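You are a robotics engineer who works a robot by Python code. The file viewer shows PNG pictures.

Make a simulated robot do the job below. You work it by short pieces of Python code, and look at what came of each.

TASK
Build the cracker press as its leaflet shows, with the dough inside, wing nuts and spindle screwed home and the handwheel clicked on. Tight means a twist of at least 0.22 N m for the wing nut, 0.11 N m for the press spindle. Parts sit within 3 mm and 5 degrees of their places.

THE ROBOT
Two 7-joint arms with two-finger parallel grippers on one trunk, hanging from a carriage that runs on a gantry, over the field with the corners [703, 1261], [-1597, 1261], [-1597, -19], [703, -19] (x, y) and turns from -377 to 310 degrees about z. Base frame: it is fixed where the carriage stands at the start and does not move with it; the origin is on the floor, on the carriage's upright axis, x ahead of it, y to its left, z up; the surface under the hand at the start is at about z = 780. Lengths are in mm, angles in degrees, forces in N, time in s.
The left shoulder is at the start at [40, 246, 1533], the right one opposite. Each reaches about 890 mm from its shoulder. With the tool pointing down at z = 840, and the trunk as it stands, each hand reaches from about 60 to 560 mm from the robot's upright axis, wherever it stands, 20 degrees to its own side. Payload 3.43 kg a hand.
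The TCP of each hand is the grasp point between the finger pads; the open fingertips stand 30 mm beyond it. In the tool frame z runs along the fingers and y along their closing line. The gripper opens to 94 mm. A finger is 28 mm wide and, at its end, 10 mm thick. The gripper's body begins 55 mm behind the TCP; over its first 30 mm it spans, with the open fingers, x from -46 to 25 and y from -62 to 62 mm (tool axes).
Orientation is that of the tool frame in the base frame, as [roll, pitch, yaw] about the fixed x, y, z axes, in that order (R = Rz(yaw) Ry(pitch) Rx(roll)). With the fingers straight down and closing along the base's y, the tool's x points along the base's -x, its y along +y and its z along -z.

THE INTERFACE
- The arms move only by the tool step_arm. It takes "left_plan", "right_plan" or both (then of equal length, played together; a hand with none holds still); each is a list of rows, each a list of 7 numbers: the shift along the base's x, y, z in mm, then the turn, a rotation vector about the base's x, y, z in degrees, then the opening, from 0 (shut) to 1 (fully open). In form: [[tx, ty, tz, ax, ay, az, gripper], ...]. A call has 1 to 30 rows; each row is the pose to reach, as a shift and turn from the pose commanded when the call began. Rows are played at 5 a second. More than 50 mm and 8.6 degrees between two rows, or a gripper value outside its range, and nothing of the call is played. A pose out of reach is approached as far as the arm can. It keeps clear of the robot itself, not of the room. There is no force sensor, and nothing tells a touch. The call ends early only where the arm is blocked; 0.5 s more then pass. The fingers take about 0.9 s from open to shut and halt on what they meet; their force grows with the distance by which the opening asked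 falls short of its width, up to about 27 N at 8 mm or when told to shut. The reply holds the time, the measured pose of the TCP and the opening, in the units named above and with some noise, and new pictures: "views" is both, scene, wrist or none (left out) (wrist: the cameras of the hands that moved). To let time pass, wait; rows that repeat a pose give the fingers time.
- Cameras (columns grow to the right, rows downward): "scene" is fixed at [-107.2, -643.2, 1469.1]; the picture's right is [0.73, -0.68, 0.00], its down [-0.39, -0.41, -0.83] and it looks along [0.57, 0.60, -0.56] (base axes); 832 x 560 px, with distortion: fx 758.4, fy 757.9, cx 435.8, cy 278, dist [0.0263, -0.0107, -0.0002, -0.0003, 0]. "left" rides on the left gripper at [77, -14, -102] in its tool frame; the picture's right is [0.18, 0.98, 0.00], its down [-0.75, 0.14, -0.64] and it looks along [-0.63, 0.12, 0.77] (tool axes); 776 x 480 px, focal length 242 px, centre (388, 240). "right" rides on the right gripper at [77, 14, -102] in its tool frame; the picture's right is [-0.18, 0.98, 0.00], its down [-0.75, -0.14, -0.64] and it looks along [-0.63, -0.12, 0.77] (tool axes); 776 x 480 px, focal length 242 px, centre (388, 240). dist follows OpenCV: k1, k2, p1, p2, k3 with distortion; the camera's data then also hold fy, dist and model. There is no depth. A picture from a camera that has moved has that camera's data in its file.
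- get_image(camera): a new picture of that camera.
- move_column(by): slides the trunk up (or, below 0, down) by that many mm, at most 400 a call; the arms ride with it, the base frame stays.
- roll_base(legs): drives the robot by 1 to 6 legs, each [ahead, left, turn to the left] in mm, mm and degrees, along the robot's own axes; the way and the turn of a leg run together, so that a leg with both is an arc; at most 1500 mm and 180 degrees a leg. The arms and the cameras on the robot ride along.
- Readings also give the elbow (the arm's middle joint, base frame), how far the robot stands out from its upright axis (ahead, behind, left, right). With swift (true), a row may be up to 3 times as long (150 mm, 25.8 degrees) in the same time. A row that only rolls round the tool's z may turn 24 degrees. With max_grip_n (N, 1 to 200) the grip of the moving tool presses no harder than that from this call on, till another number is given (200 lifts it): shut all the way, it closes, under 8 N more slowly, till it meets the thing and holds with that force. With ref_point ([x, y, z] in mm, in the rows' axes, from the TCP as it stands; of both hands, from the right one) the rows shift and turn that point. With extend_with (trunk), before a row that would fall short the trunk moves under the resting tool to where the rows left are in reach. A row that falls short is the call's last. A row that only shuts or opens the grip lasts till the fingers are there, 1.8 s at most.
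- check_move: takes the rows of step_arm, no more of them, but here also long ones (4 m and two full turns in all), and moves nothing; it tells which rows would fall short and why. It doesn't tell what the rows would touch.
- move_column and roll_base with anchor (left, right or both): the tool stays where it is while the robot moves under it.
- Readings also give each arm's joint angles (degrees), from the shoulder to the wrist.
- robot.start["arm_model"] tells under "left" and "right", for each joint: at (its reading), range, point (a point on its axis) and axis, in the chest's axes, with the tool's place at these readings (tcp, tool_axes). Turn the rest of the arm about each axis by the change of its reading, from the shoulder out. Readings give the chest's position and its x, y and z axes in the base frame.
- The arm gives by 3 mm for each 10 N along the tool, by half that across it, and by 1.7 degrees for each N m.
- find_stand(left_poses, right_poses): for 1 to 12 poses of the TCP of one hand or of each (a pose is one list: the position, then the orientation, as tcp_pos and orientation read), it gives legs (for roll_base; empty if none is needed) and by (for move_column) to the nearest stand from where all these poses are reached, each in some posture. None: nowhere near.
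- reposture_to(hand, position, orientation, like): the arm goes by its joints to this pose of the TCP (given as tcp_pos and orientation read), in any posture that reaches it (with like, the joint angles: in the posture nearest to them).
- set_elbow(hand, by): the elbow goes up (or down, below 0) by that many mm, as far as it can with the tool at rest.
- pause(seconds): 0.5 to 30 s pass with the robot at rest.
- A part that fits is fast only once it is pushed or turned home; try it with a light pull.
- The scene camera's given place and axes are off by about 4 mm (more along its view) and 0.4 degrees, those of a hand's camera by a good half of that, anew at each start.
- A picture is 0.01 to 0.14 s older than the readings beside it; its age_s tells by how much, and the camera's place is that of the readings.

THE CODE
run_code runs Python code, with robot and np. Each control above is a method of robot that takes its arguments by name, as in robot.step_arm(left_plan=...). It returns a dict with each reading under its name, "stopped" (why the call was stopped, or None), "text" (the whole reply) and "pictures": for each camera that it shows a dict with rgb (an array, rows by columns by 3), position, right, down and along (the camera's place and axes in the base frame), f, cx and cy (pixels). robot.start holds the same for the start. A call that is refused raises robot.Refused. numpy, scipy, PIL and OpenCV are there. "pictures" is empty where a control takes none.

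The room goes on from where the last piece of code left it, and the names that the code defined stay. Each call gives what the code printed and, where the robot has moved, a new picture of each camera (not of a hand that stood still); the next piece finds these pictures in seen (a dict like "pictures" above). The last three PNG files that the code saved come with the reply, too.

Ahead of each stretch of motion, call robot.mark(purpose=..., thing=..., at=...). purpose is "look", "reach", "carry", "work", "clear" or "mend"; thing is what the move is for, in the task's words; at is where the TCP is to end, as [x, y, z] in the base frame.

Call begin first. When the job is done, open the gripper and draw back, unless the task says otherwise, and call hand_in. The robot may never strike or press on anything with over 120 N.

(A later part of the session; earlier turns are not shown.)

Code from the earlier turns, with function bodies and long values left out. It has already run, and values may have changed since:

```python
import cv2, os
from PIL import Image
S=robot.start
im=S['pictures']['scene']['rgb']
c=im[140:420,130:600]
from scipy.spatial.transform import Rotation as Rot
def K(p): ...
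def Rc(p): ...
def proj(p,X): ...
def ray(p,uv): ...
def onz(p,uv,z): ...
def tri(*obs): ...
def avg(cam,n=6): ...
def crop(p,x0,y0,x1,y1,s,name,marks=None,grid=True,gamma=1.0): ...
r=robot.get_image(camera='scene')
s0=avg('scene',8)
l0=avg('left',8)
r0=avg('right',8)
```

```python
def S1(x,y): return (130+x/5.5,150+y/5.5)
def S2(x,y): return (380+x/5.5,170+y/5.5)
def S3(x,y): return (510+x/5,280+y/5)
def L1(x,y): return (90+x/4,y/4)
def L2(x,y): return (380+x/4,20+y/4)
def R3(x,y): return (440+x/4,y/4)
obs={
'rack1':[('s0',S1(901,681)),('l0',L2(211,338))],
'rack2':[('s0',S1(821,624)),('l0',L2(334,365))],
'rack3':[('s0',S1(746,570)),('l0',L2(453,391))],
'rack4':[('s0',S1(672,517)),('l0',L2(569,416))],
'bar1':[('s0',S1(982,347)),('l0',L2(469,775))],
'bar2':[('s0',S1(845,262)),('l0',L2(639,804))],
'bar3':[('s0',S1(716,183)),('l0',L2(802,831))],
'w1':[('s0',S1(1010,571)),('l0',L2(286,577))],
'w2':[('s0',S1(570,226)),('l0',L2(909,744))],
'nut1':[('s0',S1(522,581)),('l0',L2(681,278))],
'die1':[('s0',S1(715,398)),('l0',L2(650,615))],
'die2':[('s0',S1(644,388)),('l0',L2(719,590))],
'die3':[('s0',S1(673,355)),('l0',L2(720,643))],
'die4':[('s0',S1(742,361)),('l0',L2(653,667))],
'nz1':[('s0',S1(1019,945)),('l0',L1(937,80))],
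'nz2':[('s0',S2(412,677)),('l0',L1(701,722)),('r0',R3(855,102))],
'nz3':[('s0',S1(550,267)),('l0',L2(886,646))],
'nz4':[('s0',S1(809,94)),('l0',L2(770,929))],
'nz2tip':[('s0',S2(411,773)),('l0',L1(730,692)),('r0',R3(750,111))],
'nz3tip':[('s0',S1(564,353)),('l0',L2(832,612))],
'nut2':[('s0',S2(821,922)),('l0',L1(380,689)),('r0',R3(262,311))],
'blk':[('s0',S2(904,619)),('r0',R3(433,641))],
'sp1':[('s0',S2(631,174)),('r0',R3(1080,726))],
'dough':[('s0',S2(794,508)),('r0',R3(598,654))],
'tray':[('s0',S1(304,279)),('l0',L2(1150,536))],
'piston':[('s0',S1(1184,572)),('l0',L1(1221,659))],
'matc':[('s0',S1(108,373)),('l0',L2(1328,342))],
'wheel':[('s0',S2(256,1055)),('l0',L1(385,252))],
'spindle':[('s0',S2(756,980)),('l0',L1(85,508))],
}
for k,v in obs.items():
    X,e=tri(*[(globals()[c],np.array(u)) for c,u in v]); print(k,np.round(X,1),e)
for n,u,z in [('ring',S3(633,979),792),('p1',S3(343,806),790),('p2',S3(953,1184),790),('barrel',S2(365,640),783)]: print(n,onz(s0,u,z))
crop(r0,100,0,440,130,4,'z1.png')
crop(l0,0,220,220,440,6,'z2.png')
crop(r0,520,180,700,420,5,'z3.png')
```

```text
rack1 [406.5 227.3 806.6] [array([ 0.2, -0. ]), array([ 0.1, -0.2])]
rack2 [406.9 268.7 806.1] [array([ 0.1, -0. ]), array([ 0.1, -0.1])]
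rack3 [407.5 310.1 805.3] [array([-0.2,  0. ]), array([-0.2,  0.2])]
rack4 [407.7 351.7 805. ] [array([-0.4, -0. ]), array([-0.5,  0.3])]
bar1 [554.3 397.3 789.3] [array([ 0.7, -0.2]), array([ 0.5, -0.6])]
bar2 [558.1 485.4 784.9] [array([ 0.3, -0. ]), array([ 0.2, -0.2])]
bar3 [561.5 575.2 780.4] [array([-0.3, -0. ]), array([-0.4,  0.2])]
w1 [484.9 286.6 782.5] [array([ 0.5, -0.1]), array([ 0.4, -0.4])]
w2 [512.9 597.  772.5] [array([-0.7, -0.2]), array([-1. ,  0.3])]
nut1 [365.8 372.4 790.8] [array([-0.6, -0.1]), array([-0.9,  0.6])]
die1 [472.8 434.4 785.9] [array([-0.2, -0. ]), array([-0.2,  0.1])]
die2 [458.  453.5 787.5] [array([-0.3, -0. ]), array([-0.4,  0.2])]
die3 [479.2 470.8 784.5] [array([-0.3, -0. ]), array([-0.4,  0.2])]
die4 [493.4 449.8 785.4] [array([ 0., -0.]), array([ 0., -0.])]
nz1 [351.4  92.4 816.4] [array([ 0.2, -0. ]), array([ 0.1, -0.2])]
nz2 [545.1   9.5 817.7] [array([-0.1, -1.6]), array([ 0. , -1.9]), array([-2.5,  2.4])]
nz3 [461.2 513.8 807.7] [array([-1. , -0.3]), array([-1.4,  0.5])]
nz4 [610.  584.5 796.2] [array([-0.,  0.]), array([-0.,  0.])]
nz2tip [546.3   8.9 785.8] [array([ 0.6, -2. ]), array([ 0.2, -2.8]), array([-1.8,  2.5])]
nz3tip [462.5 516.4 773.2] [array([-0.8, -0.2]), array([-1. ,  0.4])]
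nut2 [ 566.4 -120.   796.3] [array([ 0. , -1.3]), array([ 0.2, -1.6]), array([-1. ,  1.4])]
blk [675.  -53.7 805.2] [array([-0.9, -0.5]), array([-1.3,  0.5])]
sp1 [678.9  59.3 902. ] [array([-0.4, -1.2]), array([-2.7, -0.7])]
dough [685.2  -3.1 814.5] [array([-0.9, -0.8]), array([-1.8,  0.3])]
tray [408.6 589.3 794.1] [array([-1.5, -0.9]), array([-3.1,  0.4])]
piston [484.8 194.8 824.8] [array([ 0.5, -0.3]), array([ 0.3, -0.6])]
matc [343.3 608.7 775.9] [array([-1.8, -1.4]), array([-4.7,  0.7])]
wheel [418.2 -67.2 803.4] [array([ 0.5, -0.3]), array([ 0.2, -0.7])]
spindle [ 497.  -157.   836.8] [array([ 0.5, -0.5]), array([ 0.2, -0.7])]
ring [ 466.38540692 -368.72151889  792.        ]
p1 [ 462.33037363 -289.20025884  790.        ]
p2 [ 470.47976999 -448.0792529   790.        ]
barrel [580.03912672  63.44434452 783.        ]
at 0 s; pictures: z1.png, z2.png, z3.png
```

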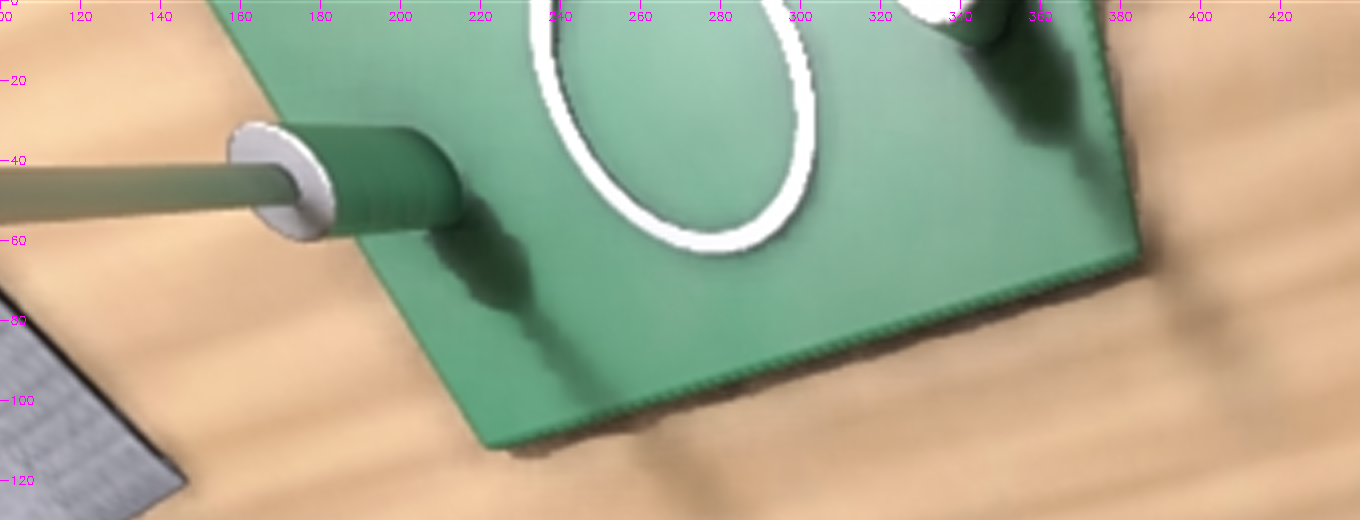

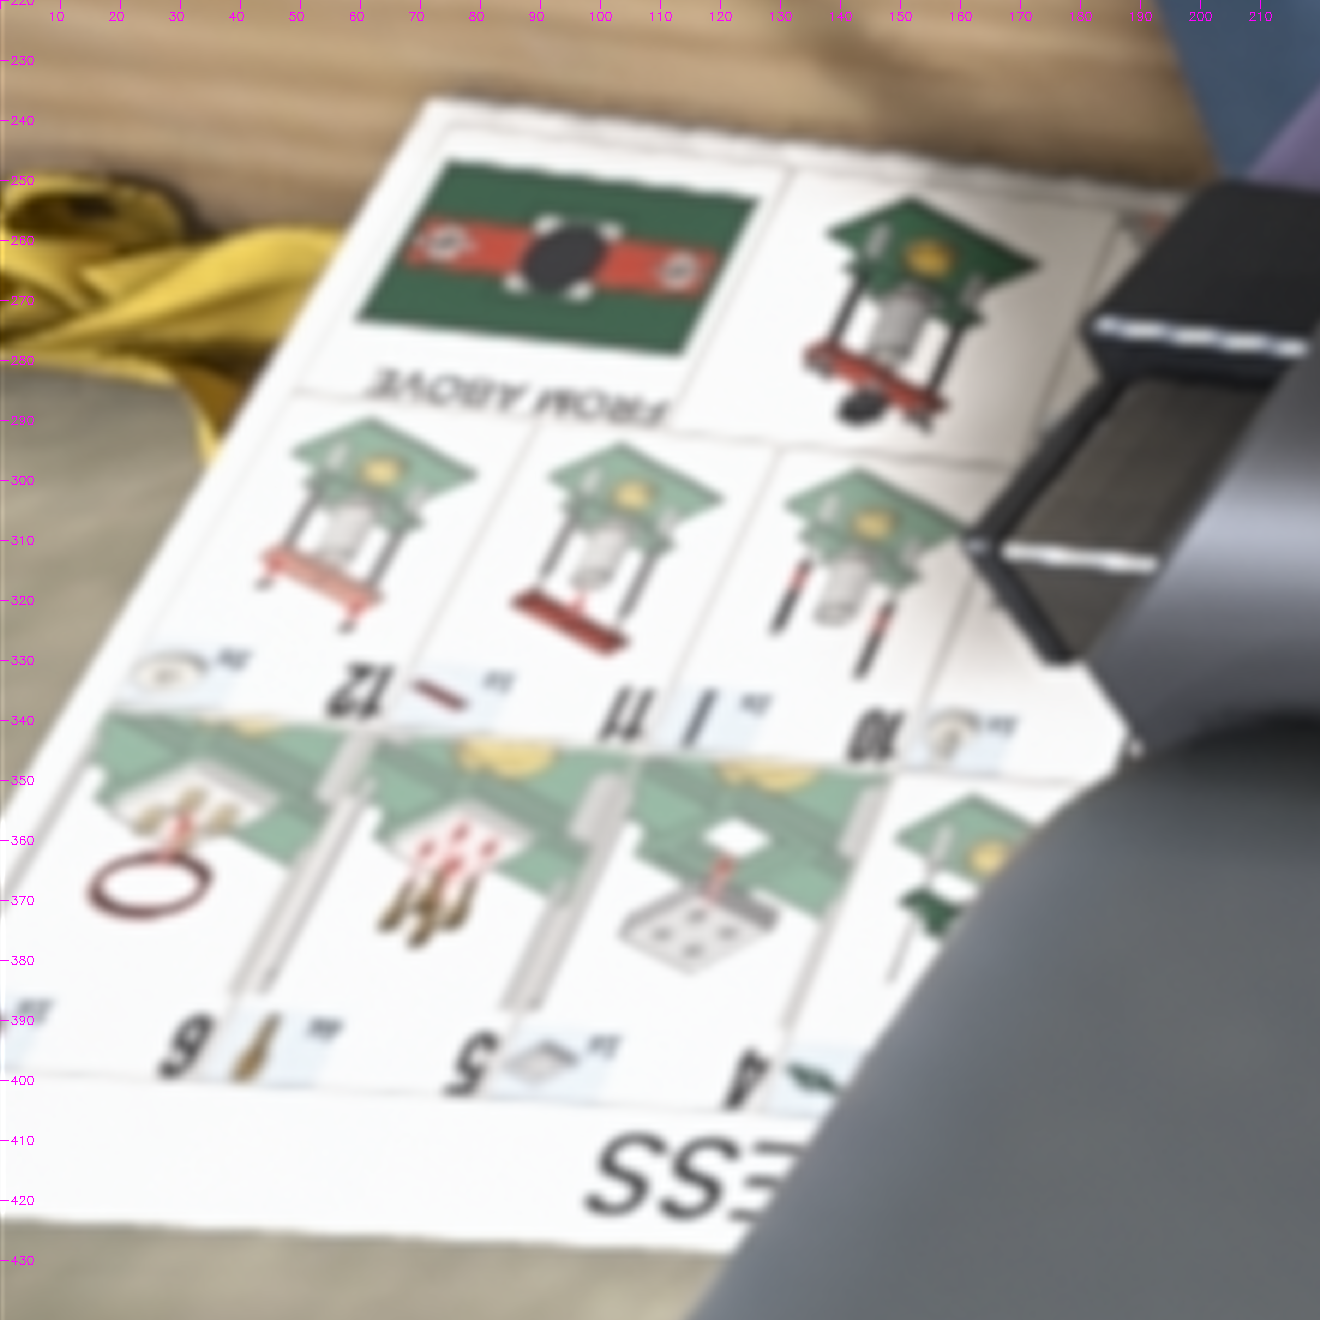

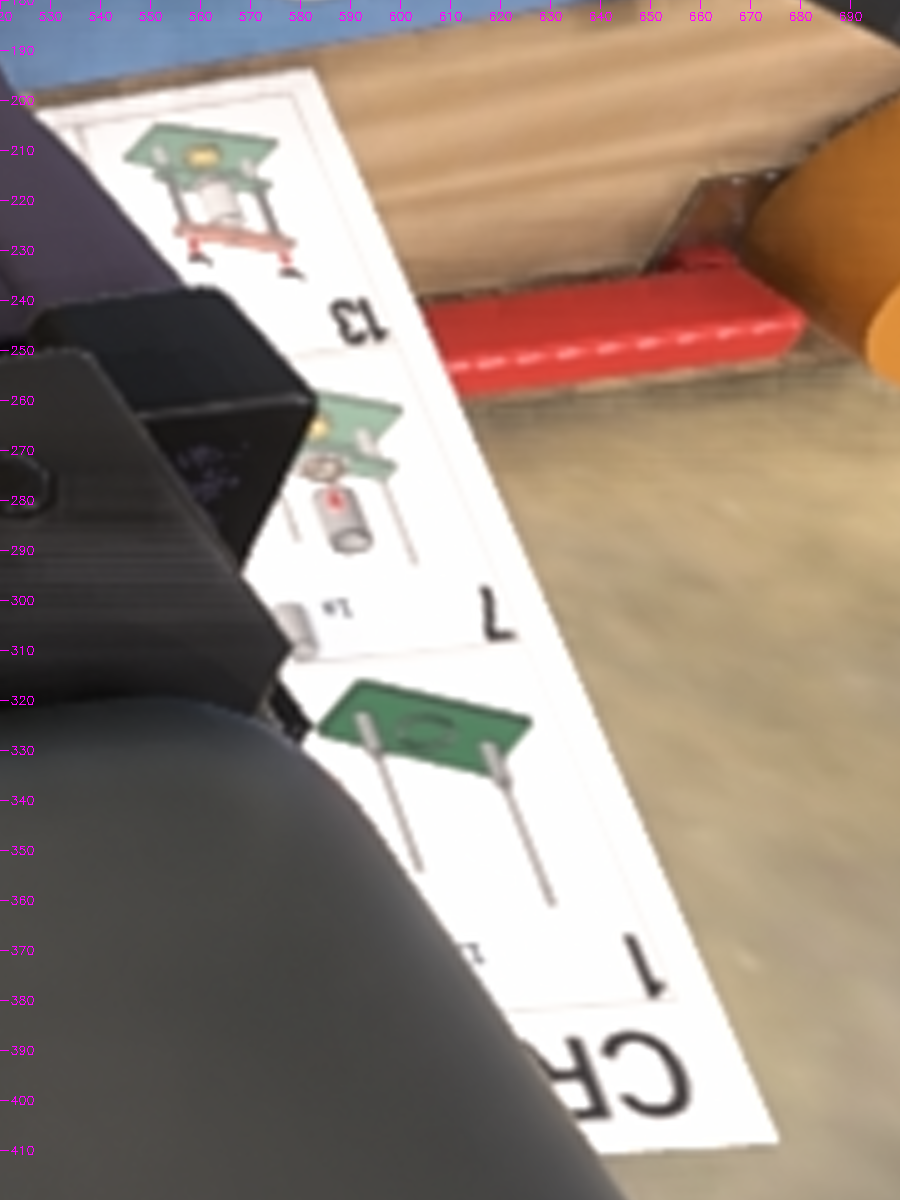

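```python
print({k:v for k,v in r.items() if k!='pictures'})
def RT(o): return Rot.from_euler('xyz',o,degrees=True).as_matrix()
def poly(o,p,X,x0,y0,s,col=(0,255,0),closed=True):
    uv=(proj(p,X)-[x0,y0])*s
    cv2.polylines(o,[np.round(uv*8).astype(np.int32)],closed,col,1,cv2.LINE_AA,3)
def boxedges(lo,hi):
    E=[]
    for z in (lo[2],hi[2]): E.append([[lo[0],lo[1],z],[hi[0],lo[1],z],[hi[0],hi[1],z],[lo[0],hi[1],z]])
    for x in (lo[0],hi[0]):
        for y in (lo[1],hi[1]): E.append([[x,y,lo[2]],[x,y,hi[2]]])
    return [np.array(e,float) for e in E]
P=np.array(S['right_tcp_pos']);R=RT(S['right_orientation'])
o=crop(s0,560,10,760,300,5,None,gamma=0.6)
for lo,hi in [([-46,-62,-85],[25,62,-55]),([-14,47,-30],[14,57,30]),([-14,-57,-30],[14,-47,30])]:
    for e in boxedges(lo,hi): poly(o,s0,P+e@R.T,560,10,5)
poly(o,s0,P+np.array([[77,14,-102],[0,0,0],[0,0,-190]])@R.T,560,10,5,(255,0,0),False)
Image.fromarray(o).save('z1.png')
# rods
for b,t in [((462.3,-289.2),S3(452,65)),((470.5,-448),S3(1181,412))]:
    zs=np.arange(900,1050,0.5); d=[np.linalg.norm(proj(s0,[b[0],b[1],z])[0]-t) for z in zs]; print(zs[np.argmin(d)],min(d))
for b,t in [((462.3,-289.2),S3(369,634)),((470.5,-448),S3(1002,1008))]:
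    zs=np.arange(800,1050,0.5); d=[np.linalg.norm(proj(s0,[b[0],b[1],z])[0]-t) for z in zs]; print(zs[np.argmin(d)],min(d))
print(tri((s0,np.array(S3(1002,1008))),(r0,np.array((100+280/4,182/4)))))
print(tri((s0,np.array(S3(1205,1100))),(r0,np.array((100+487/4,446/4)))))
print('scale',tri((s0,np.array((233,101))),(l0,np.array((690,305)))))
for z in (880,900,920): print(z,onz(s0,(128,153),z),onz(l0,(640,360),z),onz(s0,(255,68),z))
print([ (k,getattr(robot,k).__doc__) for k in dir(robot) if not k.startswith('_') and callable(getattr(robot,k))][:3])
```

```text
{'stopped': None, 'text': 'taken', 'taken': ''}
1009.5 0.2564690118782441
1009.0 0.44208535812854116
847.0 0.16835545847086536
846.0 0.5628578136524135
(array([ 471.74017523, -447.73529449,  845.33452719]), [array([ 0.8, -0.2]), array([ 0.3, -0.9])])
(array([ 536.37448604, -473.31556893,  785.69967349]), [array([ 0.7, -0.2]), array([ 0.2, -0.5])])
scale (array([569.31680253, 650.68295737, 933.73800442]), [array([-1.7, -3.7]), array([-6.5, -3.8])])
880 [355.981453   663.75071123 880.        ] [848.76597173 898.66152667 880.        ] [774.26597947 906.22087365 880.        ]
900 [340.25639943 619.37961256 900.        ] [812.35012059 844.36710269 900.        ] [744.34012717 853.61789033 900.        ]
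920 [324.53134586 575.00851389 920.        ] [775.93426945 790.07267872 920.        ] [714.41427487 801.01490701 920.        ]
[('Refused', None)]
at 0 s; pictures: z1.png
```

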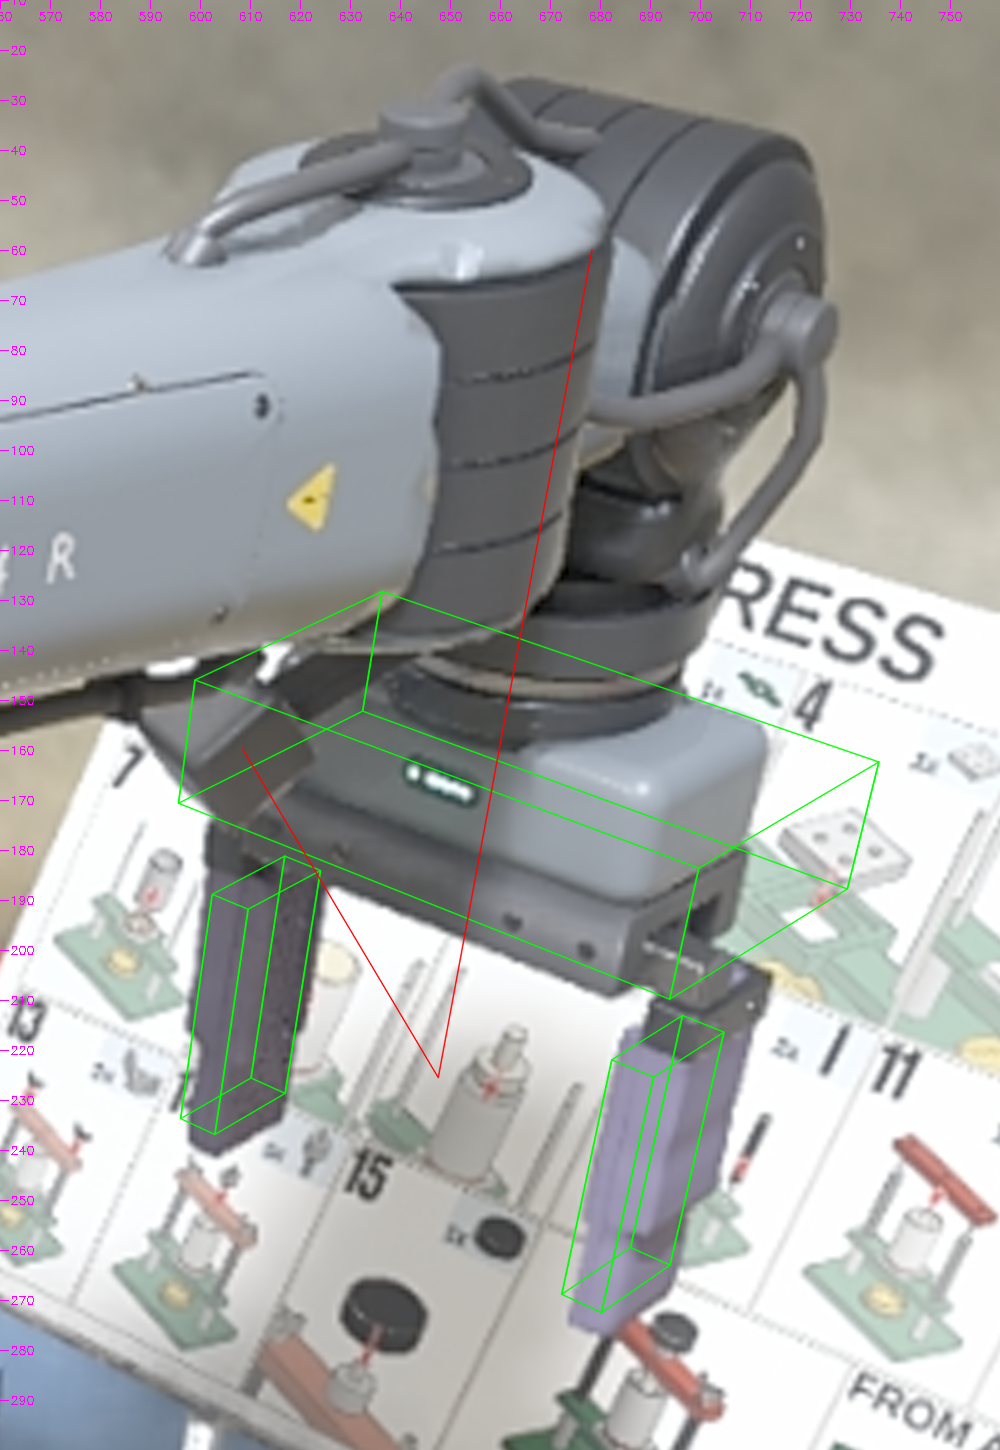

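```python
crop(s0,0,0,340,200,4,'z1.png',gamma=0.8); crop(l0,540,100,776,480,3,'z2.png',gamma=0.8)
for uv in [(705,430),(740,430),(776,440),(700,470),(640,400),(690,370)]:
    print(uv,np.round(ray(l0,uv),2),[np.round(l0['position']+ray(l0,uv)*(y-159)/ray(l0,uv)[1]) for y in (700,800,900)])
print(robot.find_stand(right_poses=[[408,589,820,180,0,180],[408,589,1050,180,0,180]])['text'])
```

```text
(705, 430) [ 0.54  0.83 -0.14] [array([ 703.,  700., 1060.]), array([ 767.,  800., 1042.]), array([ 832.,  900., 1025.])]
(740, 430) [ 0.49  0.86 -0.13] [array([ 664.,  700., 1068.]), array([ 721.,  800., 1052.]), array([ 779.,  900., 1036.])]
(776, 440) [ 0.46  0.88 -0.11] [array([ 639.,  700., 1083.]), array([ 692.,  800., 1070.]), array([ 745.,  900., 1057.])]
(700, 470) [ 0.59  0.8  -0.08] [array([ 748.,  700., 1098.]), array([ 821.,  800., 1087.]), array([ 894.,  900., 1077.])]
(640, 400) [ 0.59  0.78 -0.21] [array([ 763.,  700., 1003.]), array([839., 800., 976.]), array([915., 900., 948.])]
(690, 370) [ 0.48  0.84 -0.25] [array([659., 700., 993.]), array([716., 800., 963.]), array([773., 900., 934.])]
legs: [[75.0, 525.0, 0.0]]
by: -200.0
at 0 s; pictures: scene, z1.png, z2.png
```

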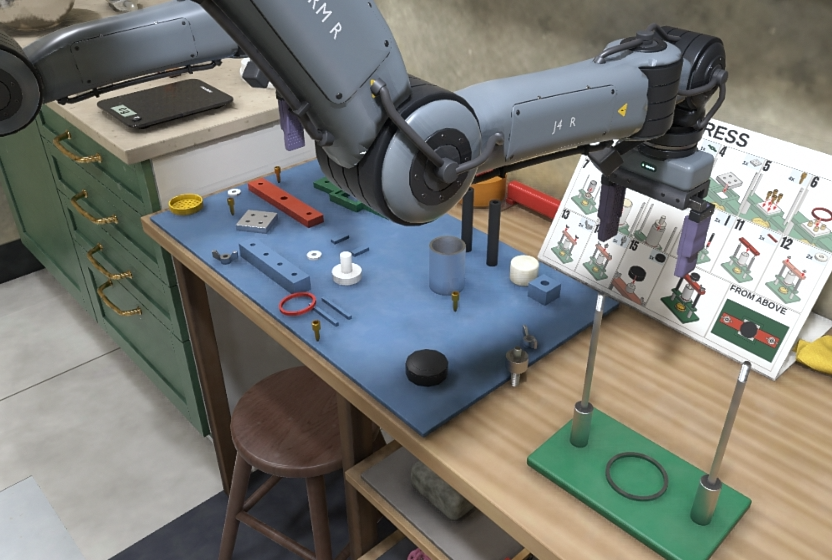

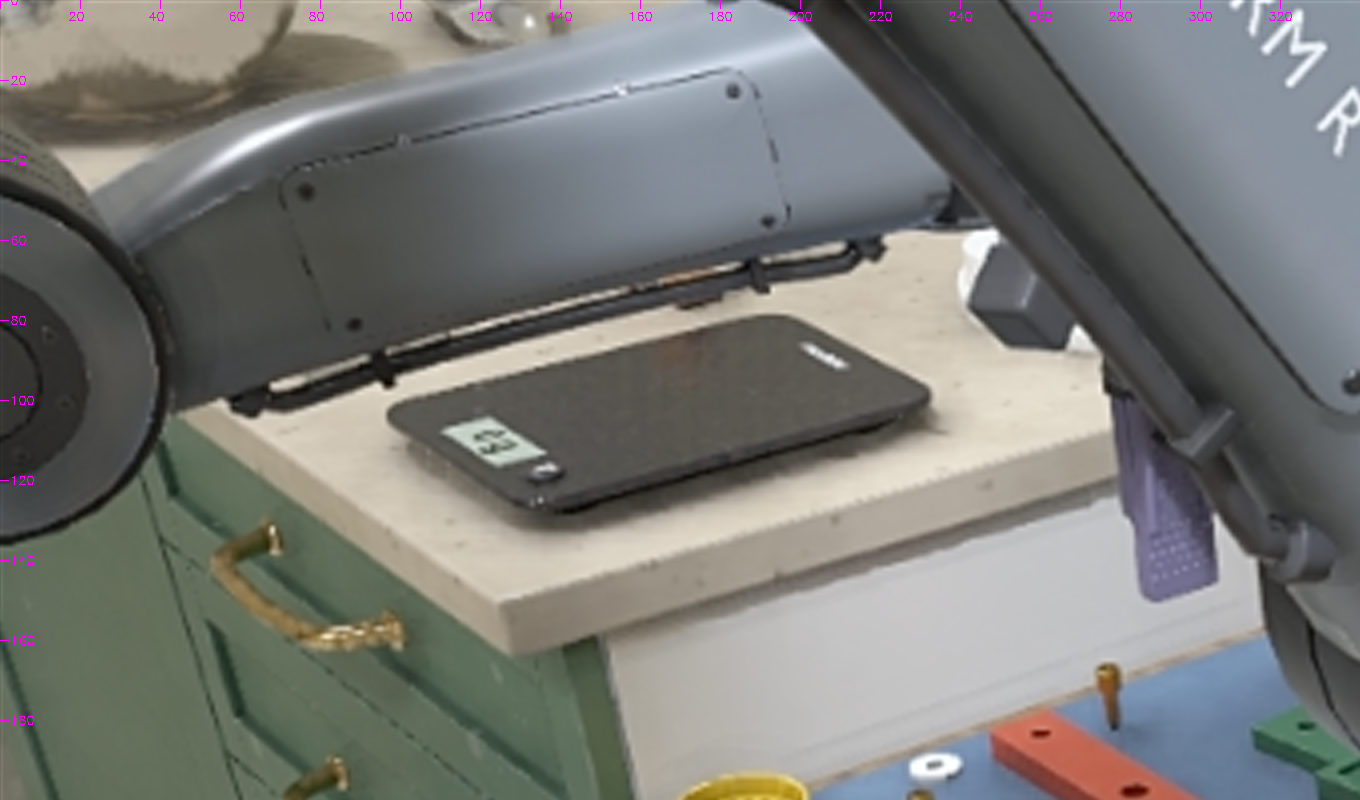

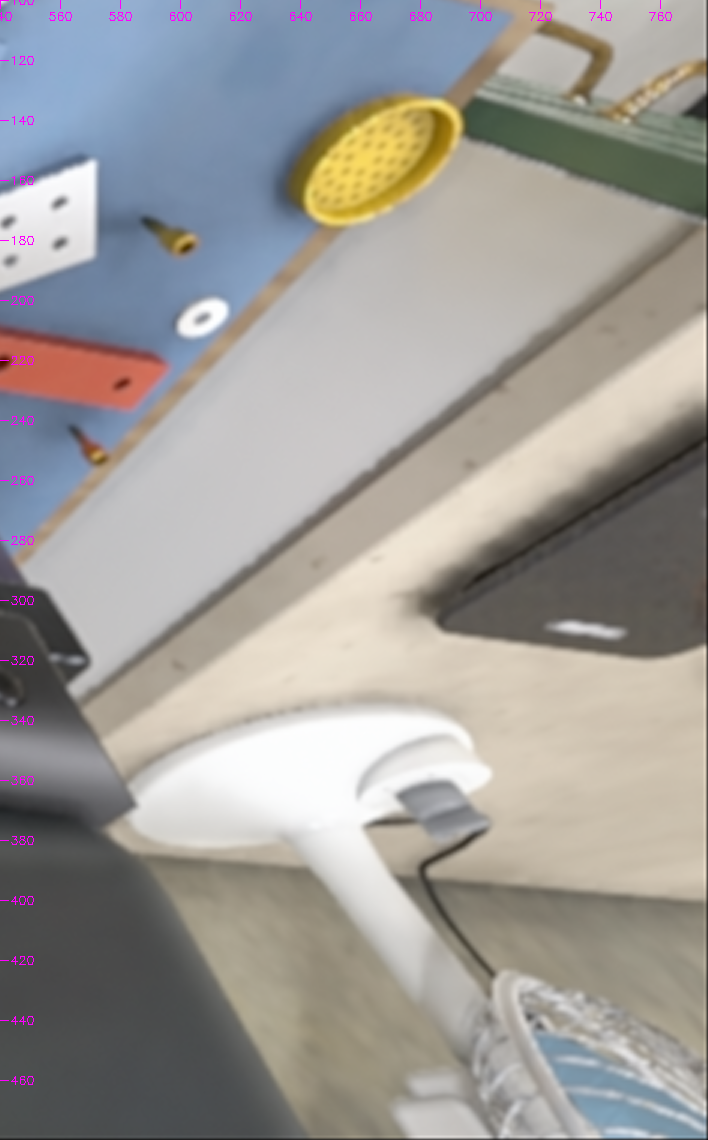

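```python
from scipy.optimize import least_squares
np.set_printoptions(precision=2,suppress=True,linewidth=160)
def lineplane(p,a,b):
    n=np.cross(ray(p,a),ray(p,b)); n/=np.linalg.norm(n); return n,n@p['position']
def triline(o1,o2,axis,vals):
    n1,d1=lineplane(*o1);n2,d2=lineplane(*o2); e=np.eye(3)[axis]
    return [np.linalg.solve(np.array([n1,n2,e]),[d1,d2,v]) for v in vals]
print('top edge',triline((s0,(500/4,601/4),(1110/4,430/4)),(l0,(540+90/3,100+740/3),(540+705/3,100+310/3)),0,[350,500,650]))
print('lower edge',triline((s0,(510/4,654/4),(1110/4,476/4)),(l0,(540+80/3,100+705/3),(540+700/3,100+225/3)),0,[350,500,650]))
AM=S['arm_model']
def fk(hand,q,full=False):
    m=AM[hand]; Rr=np.eye(3); t=np.zeros(3); pts=[]
    for i in range(7):
        a=np.array(m['axis'][i]); a=a/np.linalg.norm(a); c=np.array(m['point'][i])
        pts.append(Rr@c+t)
        Ri=Rot.from_rotvec(a*np.radians(q[i]-m['at'][i])).as_matrix()
        t=Rr@(c-Ri@c)+t; Rr=Rr@Ri
    P=Rr@np.array(m['tcp'])+t; Rt=Rr@np.array(m['tool_axes']).T
    return (P,Rt,pts) if full else (P,Rt)
def ik(hand,P,Rt,q0,chest=(0,0,1532.6),head=0):
    H=Rot.from_euler('z',head,degrees=True).as_matrix()
    Pc=H.T@(np.array(P,float)-chest); Rc_=H.T@Rt
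    rg=np.array(AM[hand]['range']); q0=np.clip(np.array(q0,float),rg[:,0]+3.1,rg[:,1]-3.1)
    def f(q):
        p,r=fk(hand,q); return np.r_[p-Pc,300*Rot.from_matrix(r@Rc_.T).as_rotvec(),0.02*(q-q0)]
    s=least_squares(f,q0,bounds=(rg[:,0]+3,rg[:,1]-3)); return s.x,np.linalg.norm(s.fun[:6])
RD=np.diag([-1.,1,-1])
def Rz(a): return Rot.from_euler('z',a,degrees=True).as_matrix()
def Rx(a): return Rot.from_euler('x',a,degrees=True).as_matrix()
def Ry(a): return Rot.from_euler('y',a,degrees=True).as_matrix()
def down(yaw): return Rz(yaw)@RD
q0=S['right_joint angles']
for nm,P,yaw,ch in [('tray',(405,570,815),90,(60,700)),('tray',(405,570,815),90,(60,650)),('tray',(405,570,815),90,(60,600)),('press',(466,-369,825),3,(0,0)),('press',(466,-369,825),3,(60,0)),('press',(466,-369,1100),3,(60,0)),('nut',(470,-448,1030),3,(60,0)),('noz',(351,92,835),0,(60,0)),('noz',(351,92,835),0,(60,200)),('noz',(545,9,835),0,(60,0)),('wheel',(418,-67,815),0,(60,0)),('dough',(685,-3,830),0,(60,0)),('dough',(685,-3,830),0,(280,100))]:
    print(nm,P,ch,*ik('right',P,down(yaw),q0,(*ch,1532.6)))
```

```text
top edge [array([350.  , 739.36, 853.46]), array([500.  , 755.18, 843.85]), array([650.  , 770.99, 834.24])]
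lower edge [array([350.  , 701.07, 843.75]), array([500.  , 717.22, 834.42]), array([650.  , 733.37, 825.09])]
tray (405, 570, 815) (60, 700) [  5.19  11.25 -35.36  64.45 -24.8  -59.83 -33.13] 0.0055538324094197445
tray (405, 570, 815) (60, 650) [  7.84   6.94 -40.38  60.73 -21.43 -60.54 -31.37] 0.005777013658987946
tray (405, 570, 815) (60, 600) [ 10.81   1.69 -44.77  55.13 -18.04 -60.45 -30.08] 0.006501621506002097
press (466, -369, 825) (0, 0) [ 19.67   8.85   9.41  37.91  -9.66 -58.46  -6.62] 0.01118762601452893
press (466, -369, 825) (60, 0) [  6.15   7.16  12.8   56.18 -12.45 -63.25  -5.41] 0.004009528199396262
press (466, -369, 1100) (60, 0) [   1.98   -2.63   22.47  109.31   -9.19 -110.38  -16.78] 0.007261904674936113
nut (470, -448, 1030) (60, 0) [  5.47   0.85  33.19  93.3  -15.39 -98.65 -20.9 ] 0.007384340757781868
noz (351, 92, 835) (60, 0) [  2.85 -18.23 -41.74  48.03  23.86 -60.36  22.63] 0.009137173955503142
noz (351, 92, 835) (60, 200) [-11.84   0.2  -24.21  77.88  11.75 -66.55  12.98] 0.007212051996314885
noz (545, 9, 835) (60, 0) [ 35.81 -18.56 -23.74  10.27   0.07 -48.71  29.74] 17.25212390392582
wheel (418, -67, 815) (60, 0) [  2.    -7.02 -23.46  57.92  12.08 -62.04  13.1 ] 0.005885293302207817
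dough (685, -3, 830) (60, 0) [ 42.23 -15.62 -16.5   10.24   0.02 -47.13  22.55] 101.93096259747084
dough (685, -3, 830) (280, 100) [  6.64  -5.82 -17.93  56.66   8.06 -64.56  11.22] 0.004914448868349029
at 0 s; pictures: none, as the robot has not moved
```

```python
from scipy.spatial.transform import Slerp
ST={'last':S,'grip':{'left':1.0,'right':1.0}}
LOG=[]
def upd(r):
    if 'right_tcp_pos' in r: ST['last']=r; LOG.append({k:v for k,v in r.items() if k!='pictures'})
    return r
def pose(hand='right'):
    r=ST['last']; return np.array(r[hand+'_tcp_pos'],float),RT(r[hand+'_orientation'])
def show(r=None):
    r=r or ST['last']
    print('t',r['clock'],'stopped',r['stopped'],'tcp',r['right_tcp_pos'],r['right_orientation'],'gap',r['right_finger_gap'],'q',r['right_joint angles'],'base',r['robot x, y, heading'],'chest',r['chest position'])
def mkrows(P0,R0,g0,keys,v=42,w=8.0,blend=40,vend=None,n=None):
    # keys: list of (P,R,g) absolute; corner-rounded path with eased speed; rows relative to (P0,R0)
    Ps=[np.array(P0,float)];Rs=[R0];gs=[g0]
    for k in keys:
        Ps.append(Ps[-1] if k[0] is None else np.array(k[0],float)); Rs.append(Rs[-1] if k[1] is None else k[1]); gs.append(gs[-1] if k[2] is None else k[2])
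    rv=[Rot.from_matrix(R@R0.T).as_rotvec(degrees=True) for R in Rs]
    V=np.array([np.r_[p-Ps[0],r_,g] for p,r_,g in zip(Ps,rv,gs)])
    def seglen(d): return max(np.linalg.norm(d[:3])/v,np.linalg.norm(d[3:6])/w,abs(d[6])*2.0,1e-6)
    pts=[V[0]]
    for i in range(1,len(V)-1):
        a=V[i-1]-V[i];b=V[i+1]-V[i]
        bl=blend[i-1] if isinstance(blend,(list,tuple)) else blend
        ta=min(.5,bl/max(np.linalg.norm(a[:3]),1e-6));tb=min(.5,bl/max(np.linalg.norm(b[:3]),1e-6))
        for t in np.linspace(0,1,12): pts.append((1-t)**2*(V[i]+ta*a)+2*t*(1-t)*V[i]+t*t*(V[i]+tb*b))
    pts.append(V[-1]); pts=np.array(pts)
    s=np.r_[0,np.cumsum([seglen(d) for d in np.diff(pts,axis=0)])]; L=s[-1]
    if n is None: n=max(1,int(np.ceil(L+(1.2 if L>1.5 else (0.6 if L>0.6 else 0)))))
    wts=np.ones(n)
    if n>=3: wts[0]=.55; wts[-1]=.3; wts[-2]=.8
    elif n==2: wts[-1]=.6
    u=np.cumsum(wts)/wts.sum()*L
    rows=np.array([np.interp(u,s,pts[:,j]) for j in range(7)]).T
    rows[:,6]=np.clip(rows[:,6],0,1)
    return rows
def play(rows,hand='right',**kw):
    rows=np.array(rows,float); assert len(rows)<=30,len(rows)
    r=upd(robot.step_arm(**{hand+'_plan':np.round(rows,4).tolist()},**kw)); ST['grip'][hand]=float(rows[-1,6])
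    if r['stopped']: print('STOPPED',r['stopped'],r['text'][:600])
    return r
def go(keys,hand='right',v=42,w=7.5,blend=40,n=None,check=True,**kw):
    P0,R0=pose(hand); rows=mkrows(P0,R0,ST['grip'][hand],keys,v,w,blend,n=n)
    if check:
        c=robot.check_move(**{hand+'_plan':np.round(rows,4).tolist()})
        ST['chk']=c['text']
    r=play(rows,hand,**kw); show(r); return r
P0,R0=pose('right'); rr=mkrows(P0,R0,1,[((415,-150,1060),RD,1)],n=7)
P1,R1=pose('left'); rl=mkrows(P1,R1,1,[((300,200,1065),RD,1)],n=7)
print(rr); c=robot.check_move(left_plan=rl.tolist(),right_plan=rr.tolist()); print({k:v for k,v in c.items()})
```

```text
[[ -16.06   11.04    2.61   -0.01   -0.     -0.      1.  ]
 [ -45.27   31.11    7.35   -0.03   -0.     -0.      1.  ]
 [ -74.47   51.18   12.1    -0.05   -0.     -0.      1.  ]
 [-103.67   71.25   16.84   -0.06   -0.     -0.      1.  ]
 [-132.88   91.32   21.58   -0.08   -0.     -0.      1.  ]
 [-156.24  107.38   25.38   -0.09   -0.     -0.      1.  ]
 [-165.    113.4    26.8    -0.1    -0.     -0.      1.  ]]
{'stopped': None, 'text': 'every row is in reach', 'every row is in reach': '', 'pictures': {}}
at 0 s; pictures: scene
```

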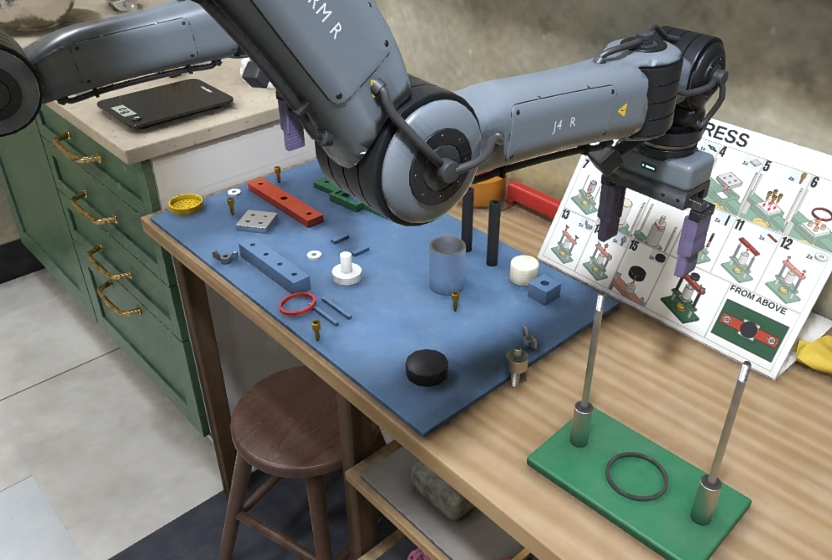

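```python
robot.mark(purpose='reach',thing='yellow cracker tray',at=[405,570,815])
r=upd(robot.step_arm(left_plan=rl.tolist(),right_plan=rr.tolist())); show(r); print(r['text'])
V={}
def snap(name,cams=('right','scene'),n=5):
    for c in cams:
        p=avg(c,n); p['cam']=c; p['read']={k:v for k,v in ST['last'].items() if k not in('pictures','arm_model')}; V[c[0]+name]=p
for k,p,c in [('s0',s0,'scene'),('l0',l0,'left'),('r0',r0,'right')]:
    p['cam']=c; p['read']={k:v for k,v in S.items() if k not in('pictures','arm_model')}; V[k]=p
snap('1',('right','scene','left'))
def mount(p,hand='right'):
    P=np.array(p['read'][hand+'_tcp_pos']);R=RT(p['read'][hand+'_orientation'])
    return R.T@(p['position']-P),Rc(p)@R
print(mount(V['r0']),mount(V['r1']))
crop(V['s1'],530,90,832,390,4.5,'z1.png',grid=False)
```

```text
t 1.9 stopped None tcp [413.3, -150.5, 1061.0] [179.9, 0.1, -180.0] gap 93.9 q [-0.7, -0.1, -13.9, 104.5, -1.4, -103.8, 15.2] base [-1.6, -0.8, 0.1] chest [-0.5, -0.4, 1532.6]
clock: 1.9
left_tcp_pos: [300.8, 198.2, 1065.2]
left_orientation: [179.9, -0.1, 180.0]
left_finger_gap: 93.9
left_joint angles: [-21.1, 3.6, -9.4, 124.1, -0.4, -102.7, 10.5]
left_elbow: [-53.9, 262.3, 1207.8]
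right_tcp_pos: [413.3, -150.5, 1061.0]
right_orientation: [179.9, 0.1, -180.0]
right_finger_gap: 93.9
right_joint angles: [-0.7, -0.1, -13.9, 104.5, -1.4, -103.8, 15.2]
right_elbow: [65.6, -238.3, 1194.7]
left joints allow a turn about the tool's z of: [0.0, -190.0]
right joints allow a turn about the tool's z of: [200.0, 0.0]
trunk travel left (down, up): [-686.0, 95.0]
robot x, y, heading: [-1.6, -0.8, 0.1]
stands out: [461.0, 120.0, 319.0, 304.0]
chest position: [-0.5, -0.4, 1532.6]
chest axes: [[1.0, 0.0, 0.0002], [0.0, 1.0, 0.0], [-0.0002, 0.0, 1.0]]
(array([  76.1 ,   15.48, -102.07]), array([[-0.18,  0.98, -0.  ],
       [-0.75, -0.14, -0.64],
       [-0.63, -0.12,  0.77]])) (array([  77.02,   15.08, -100.91]), array([[-0.18,  0.98,  0.  ],
       [-0.75, -0.14, -0.64],
       [-0.63, -0.12,  0.77]]))
at 2 s; pictures: scene, right, left, z1.png
```

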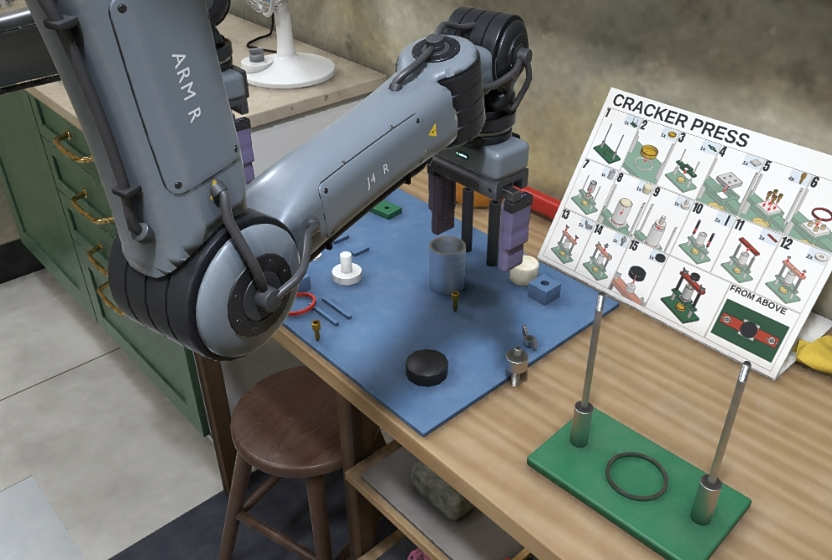

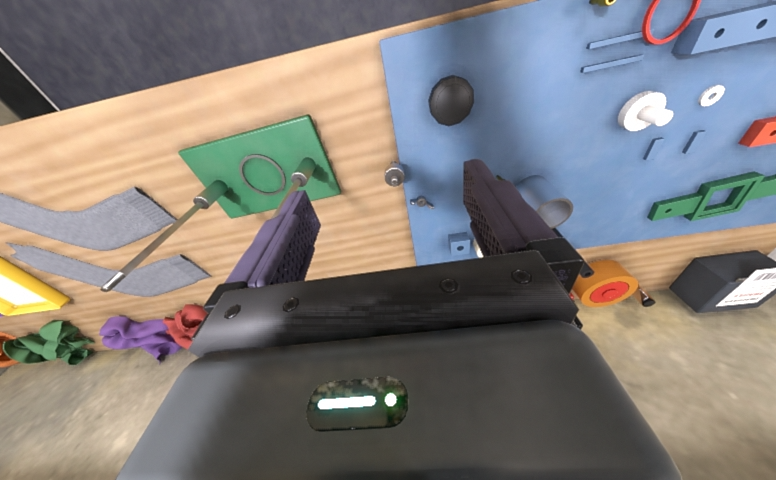

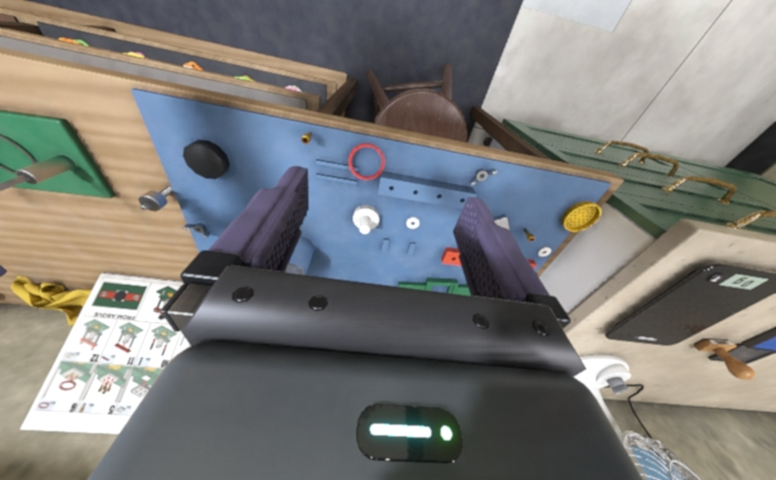

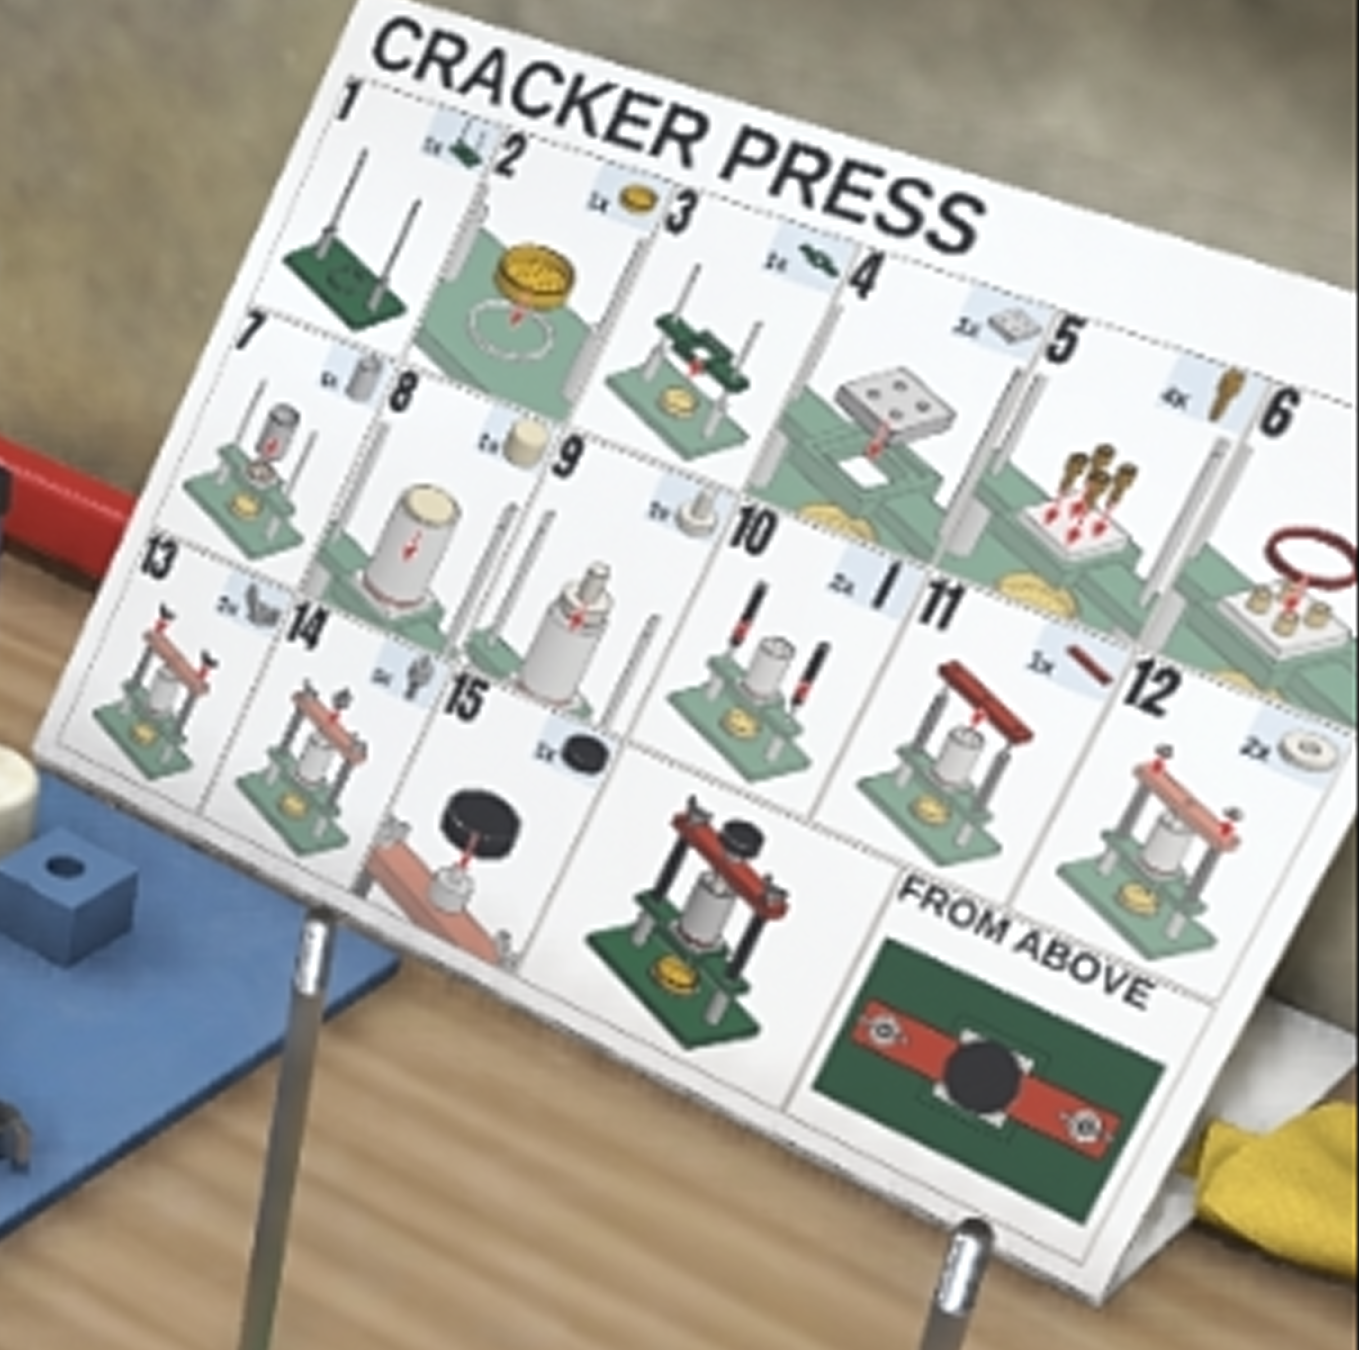

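```python
print(V['r1']['position']-V['r0']['position'])
def roll(x,y,h=0.0):
    bx,by,bh=ST['last']['robot x, y, heading']
    d=Rz(-bh)@np.array([x-bx,y-by,0])
    dh=h-bh if abs(h-bh)>0.8 else 0.0
    r=upd(robot.roll_base(legs=[[round(float(d[0]),1),round(float(d[1]),1),round(float(dh),2)]])); show(r); return r
r=roll(0,670); print(r['text'])
snap('2',('right','scene','left'))
print(mount(V['r2']))
Image.fromarray(V['r2']['rgb'].astype(np.uint8)).save('z1.png')
```

```text
[-167.8  112.5   26.5]
t 5.7 stopped None tcp [414.2, 531.7, 1061.1] [180.0, 0.0, -179.3] gap 93.9 q [-0.7, -0.2, -13.8, 104.5, -1.4, -103.8, 15.2] base [1.3, 677.3, 0.8] chest [-1.0, 677.6, 1534.6]
clock: 5.7
left_tcp_pos: [296.2, 879.6, 1064.9]
left_orientation: [-179.9, 0.0, -179.3]
left_finger_gap: 93.9
left_joint angles: [-21.1, 3.5, -9.3, 124.1, -0.4, -102.7, 10.4]
left_elbow: [-58.2, 938.2, 1209.8]
right_tcp_pos: [414.2, 531.7, 1061.1]
right_orientation: [180.0, 0.0, -179.3]
right_finger_gap: 93.9
right_joint angles: [-0.7, -0.2, -13.8, 104.5, -1.4, -103.8, 15.2]
right_elbow: [69.8, 441.1, 1196.1]
trunk travel left (down, up): [-686.0, 95.0]
robot x, y, heading: [1.3, 677.3, 0.8]
stands out: [461.0, 120.0, 318.0, 304.0]
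chest position: [-1.0, 677.6, 1534.6]
chest axes: [[0.9999, 0.0123, 0.0001], [-0.0123, 0.9999, -0.0004], [-0.0001, 0.0004, 1.0]]
(array([ 76.13,  14.73, -99.8 ]), array([[-0.18,  0.98, -0.  ],
       [-0.75, -0.14, -0.64],
       [-0.63, -0.12,  0.77]]))
at 6 s; pictures: scene, right, left, z1.png
```

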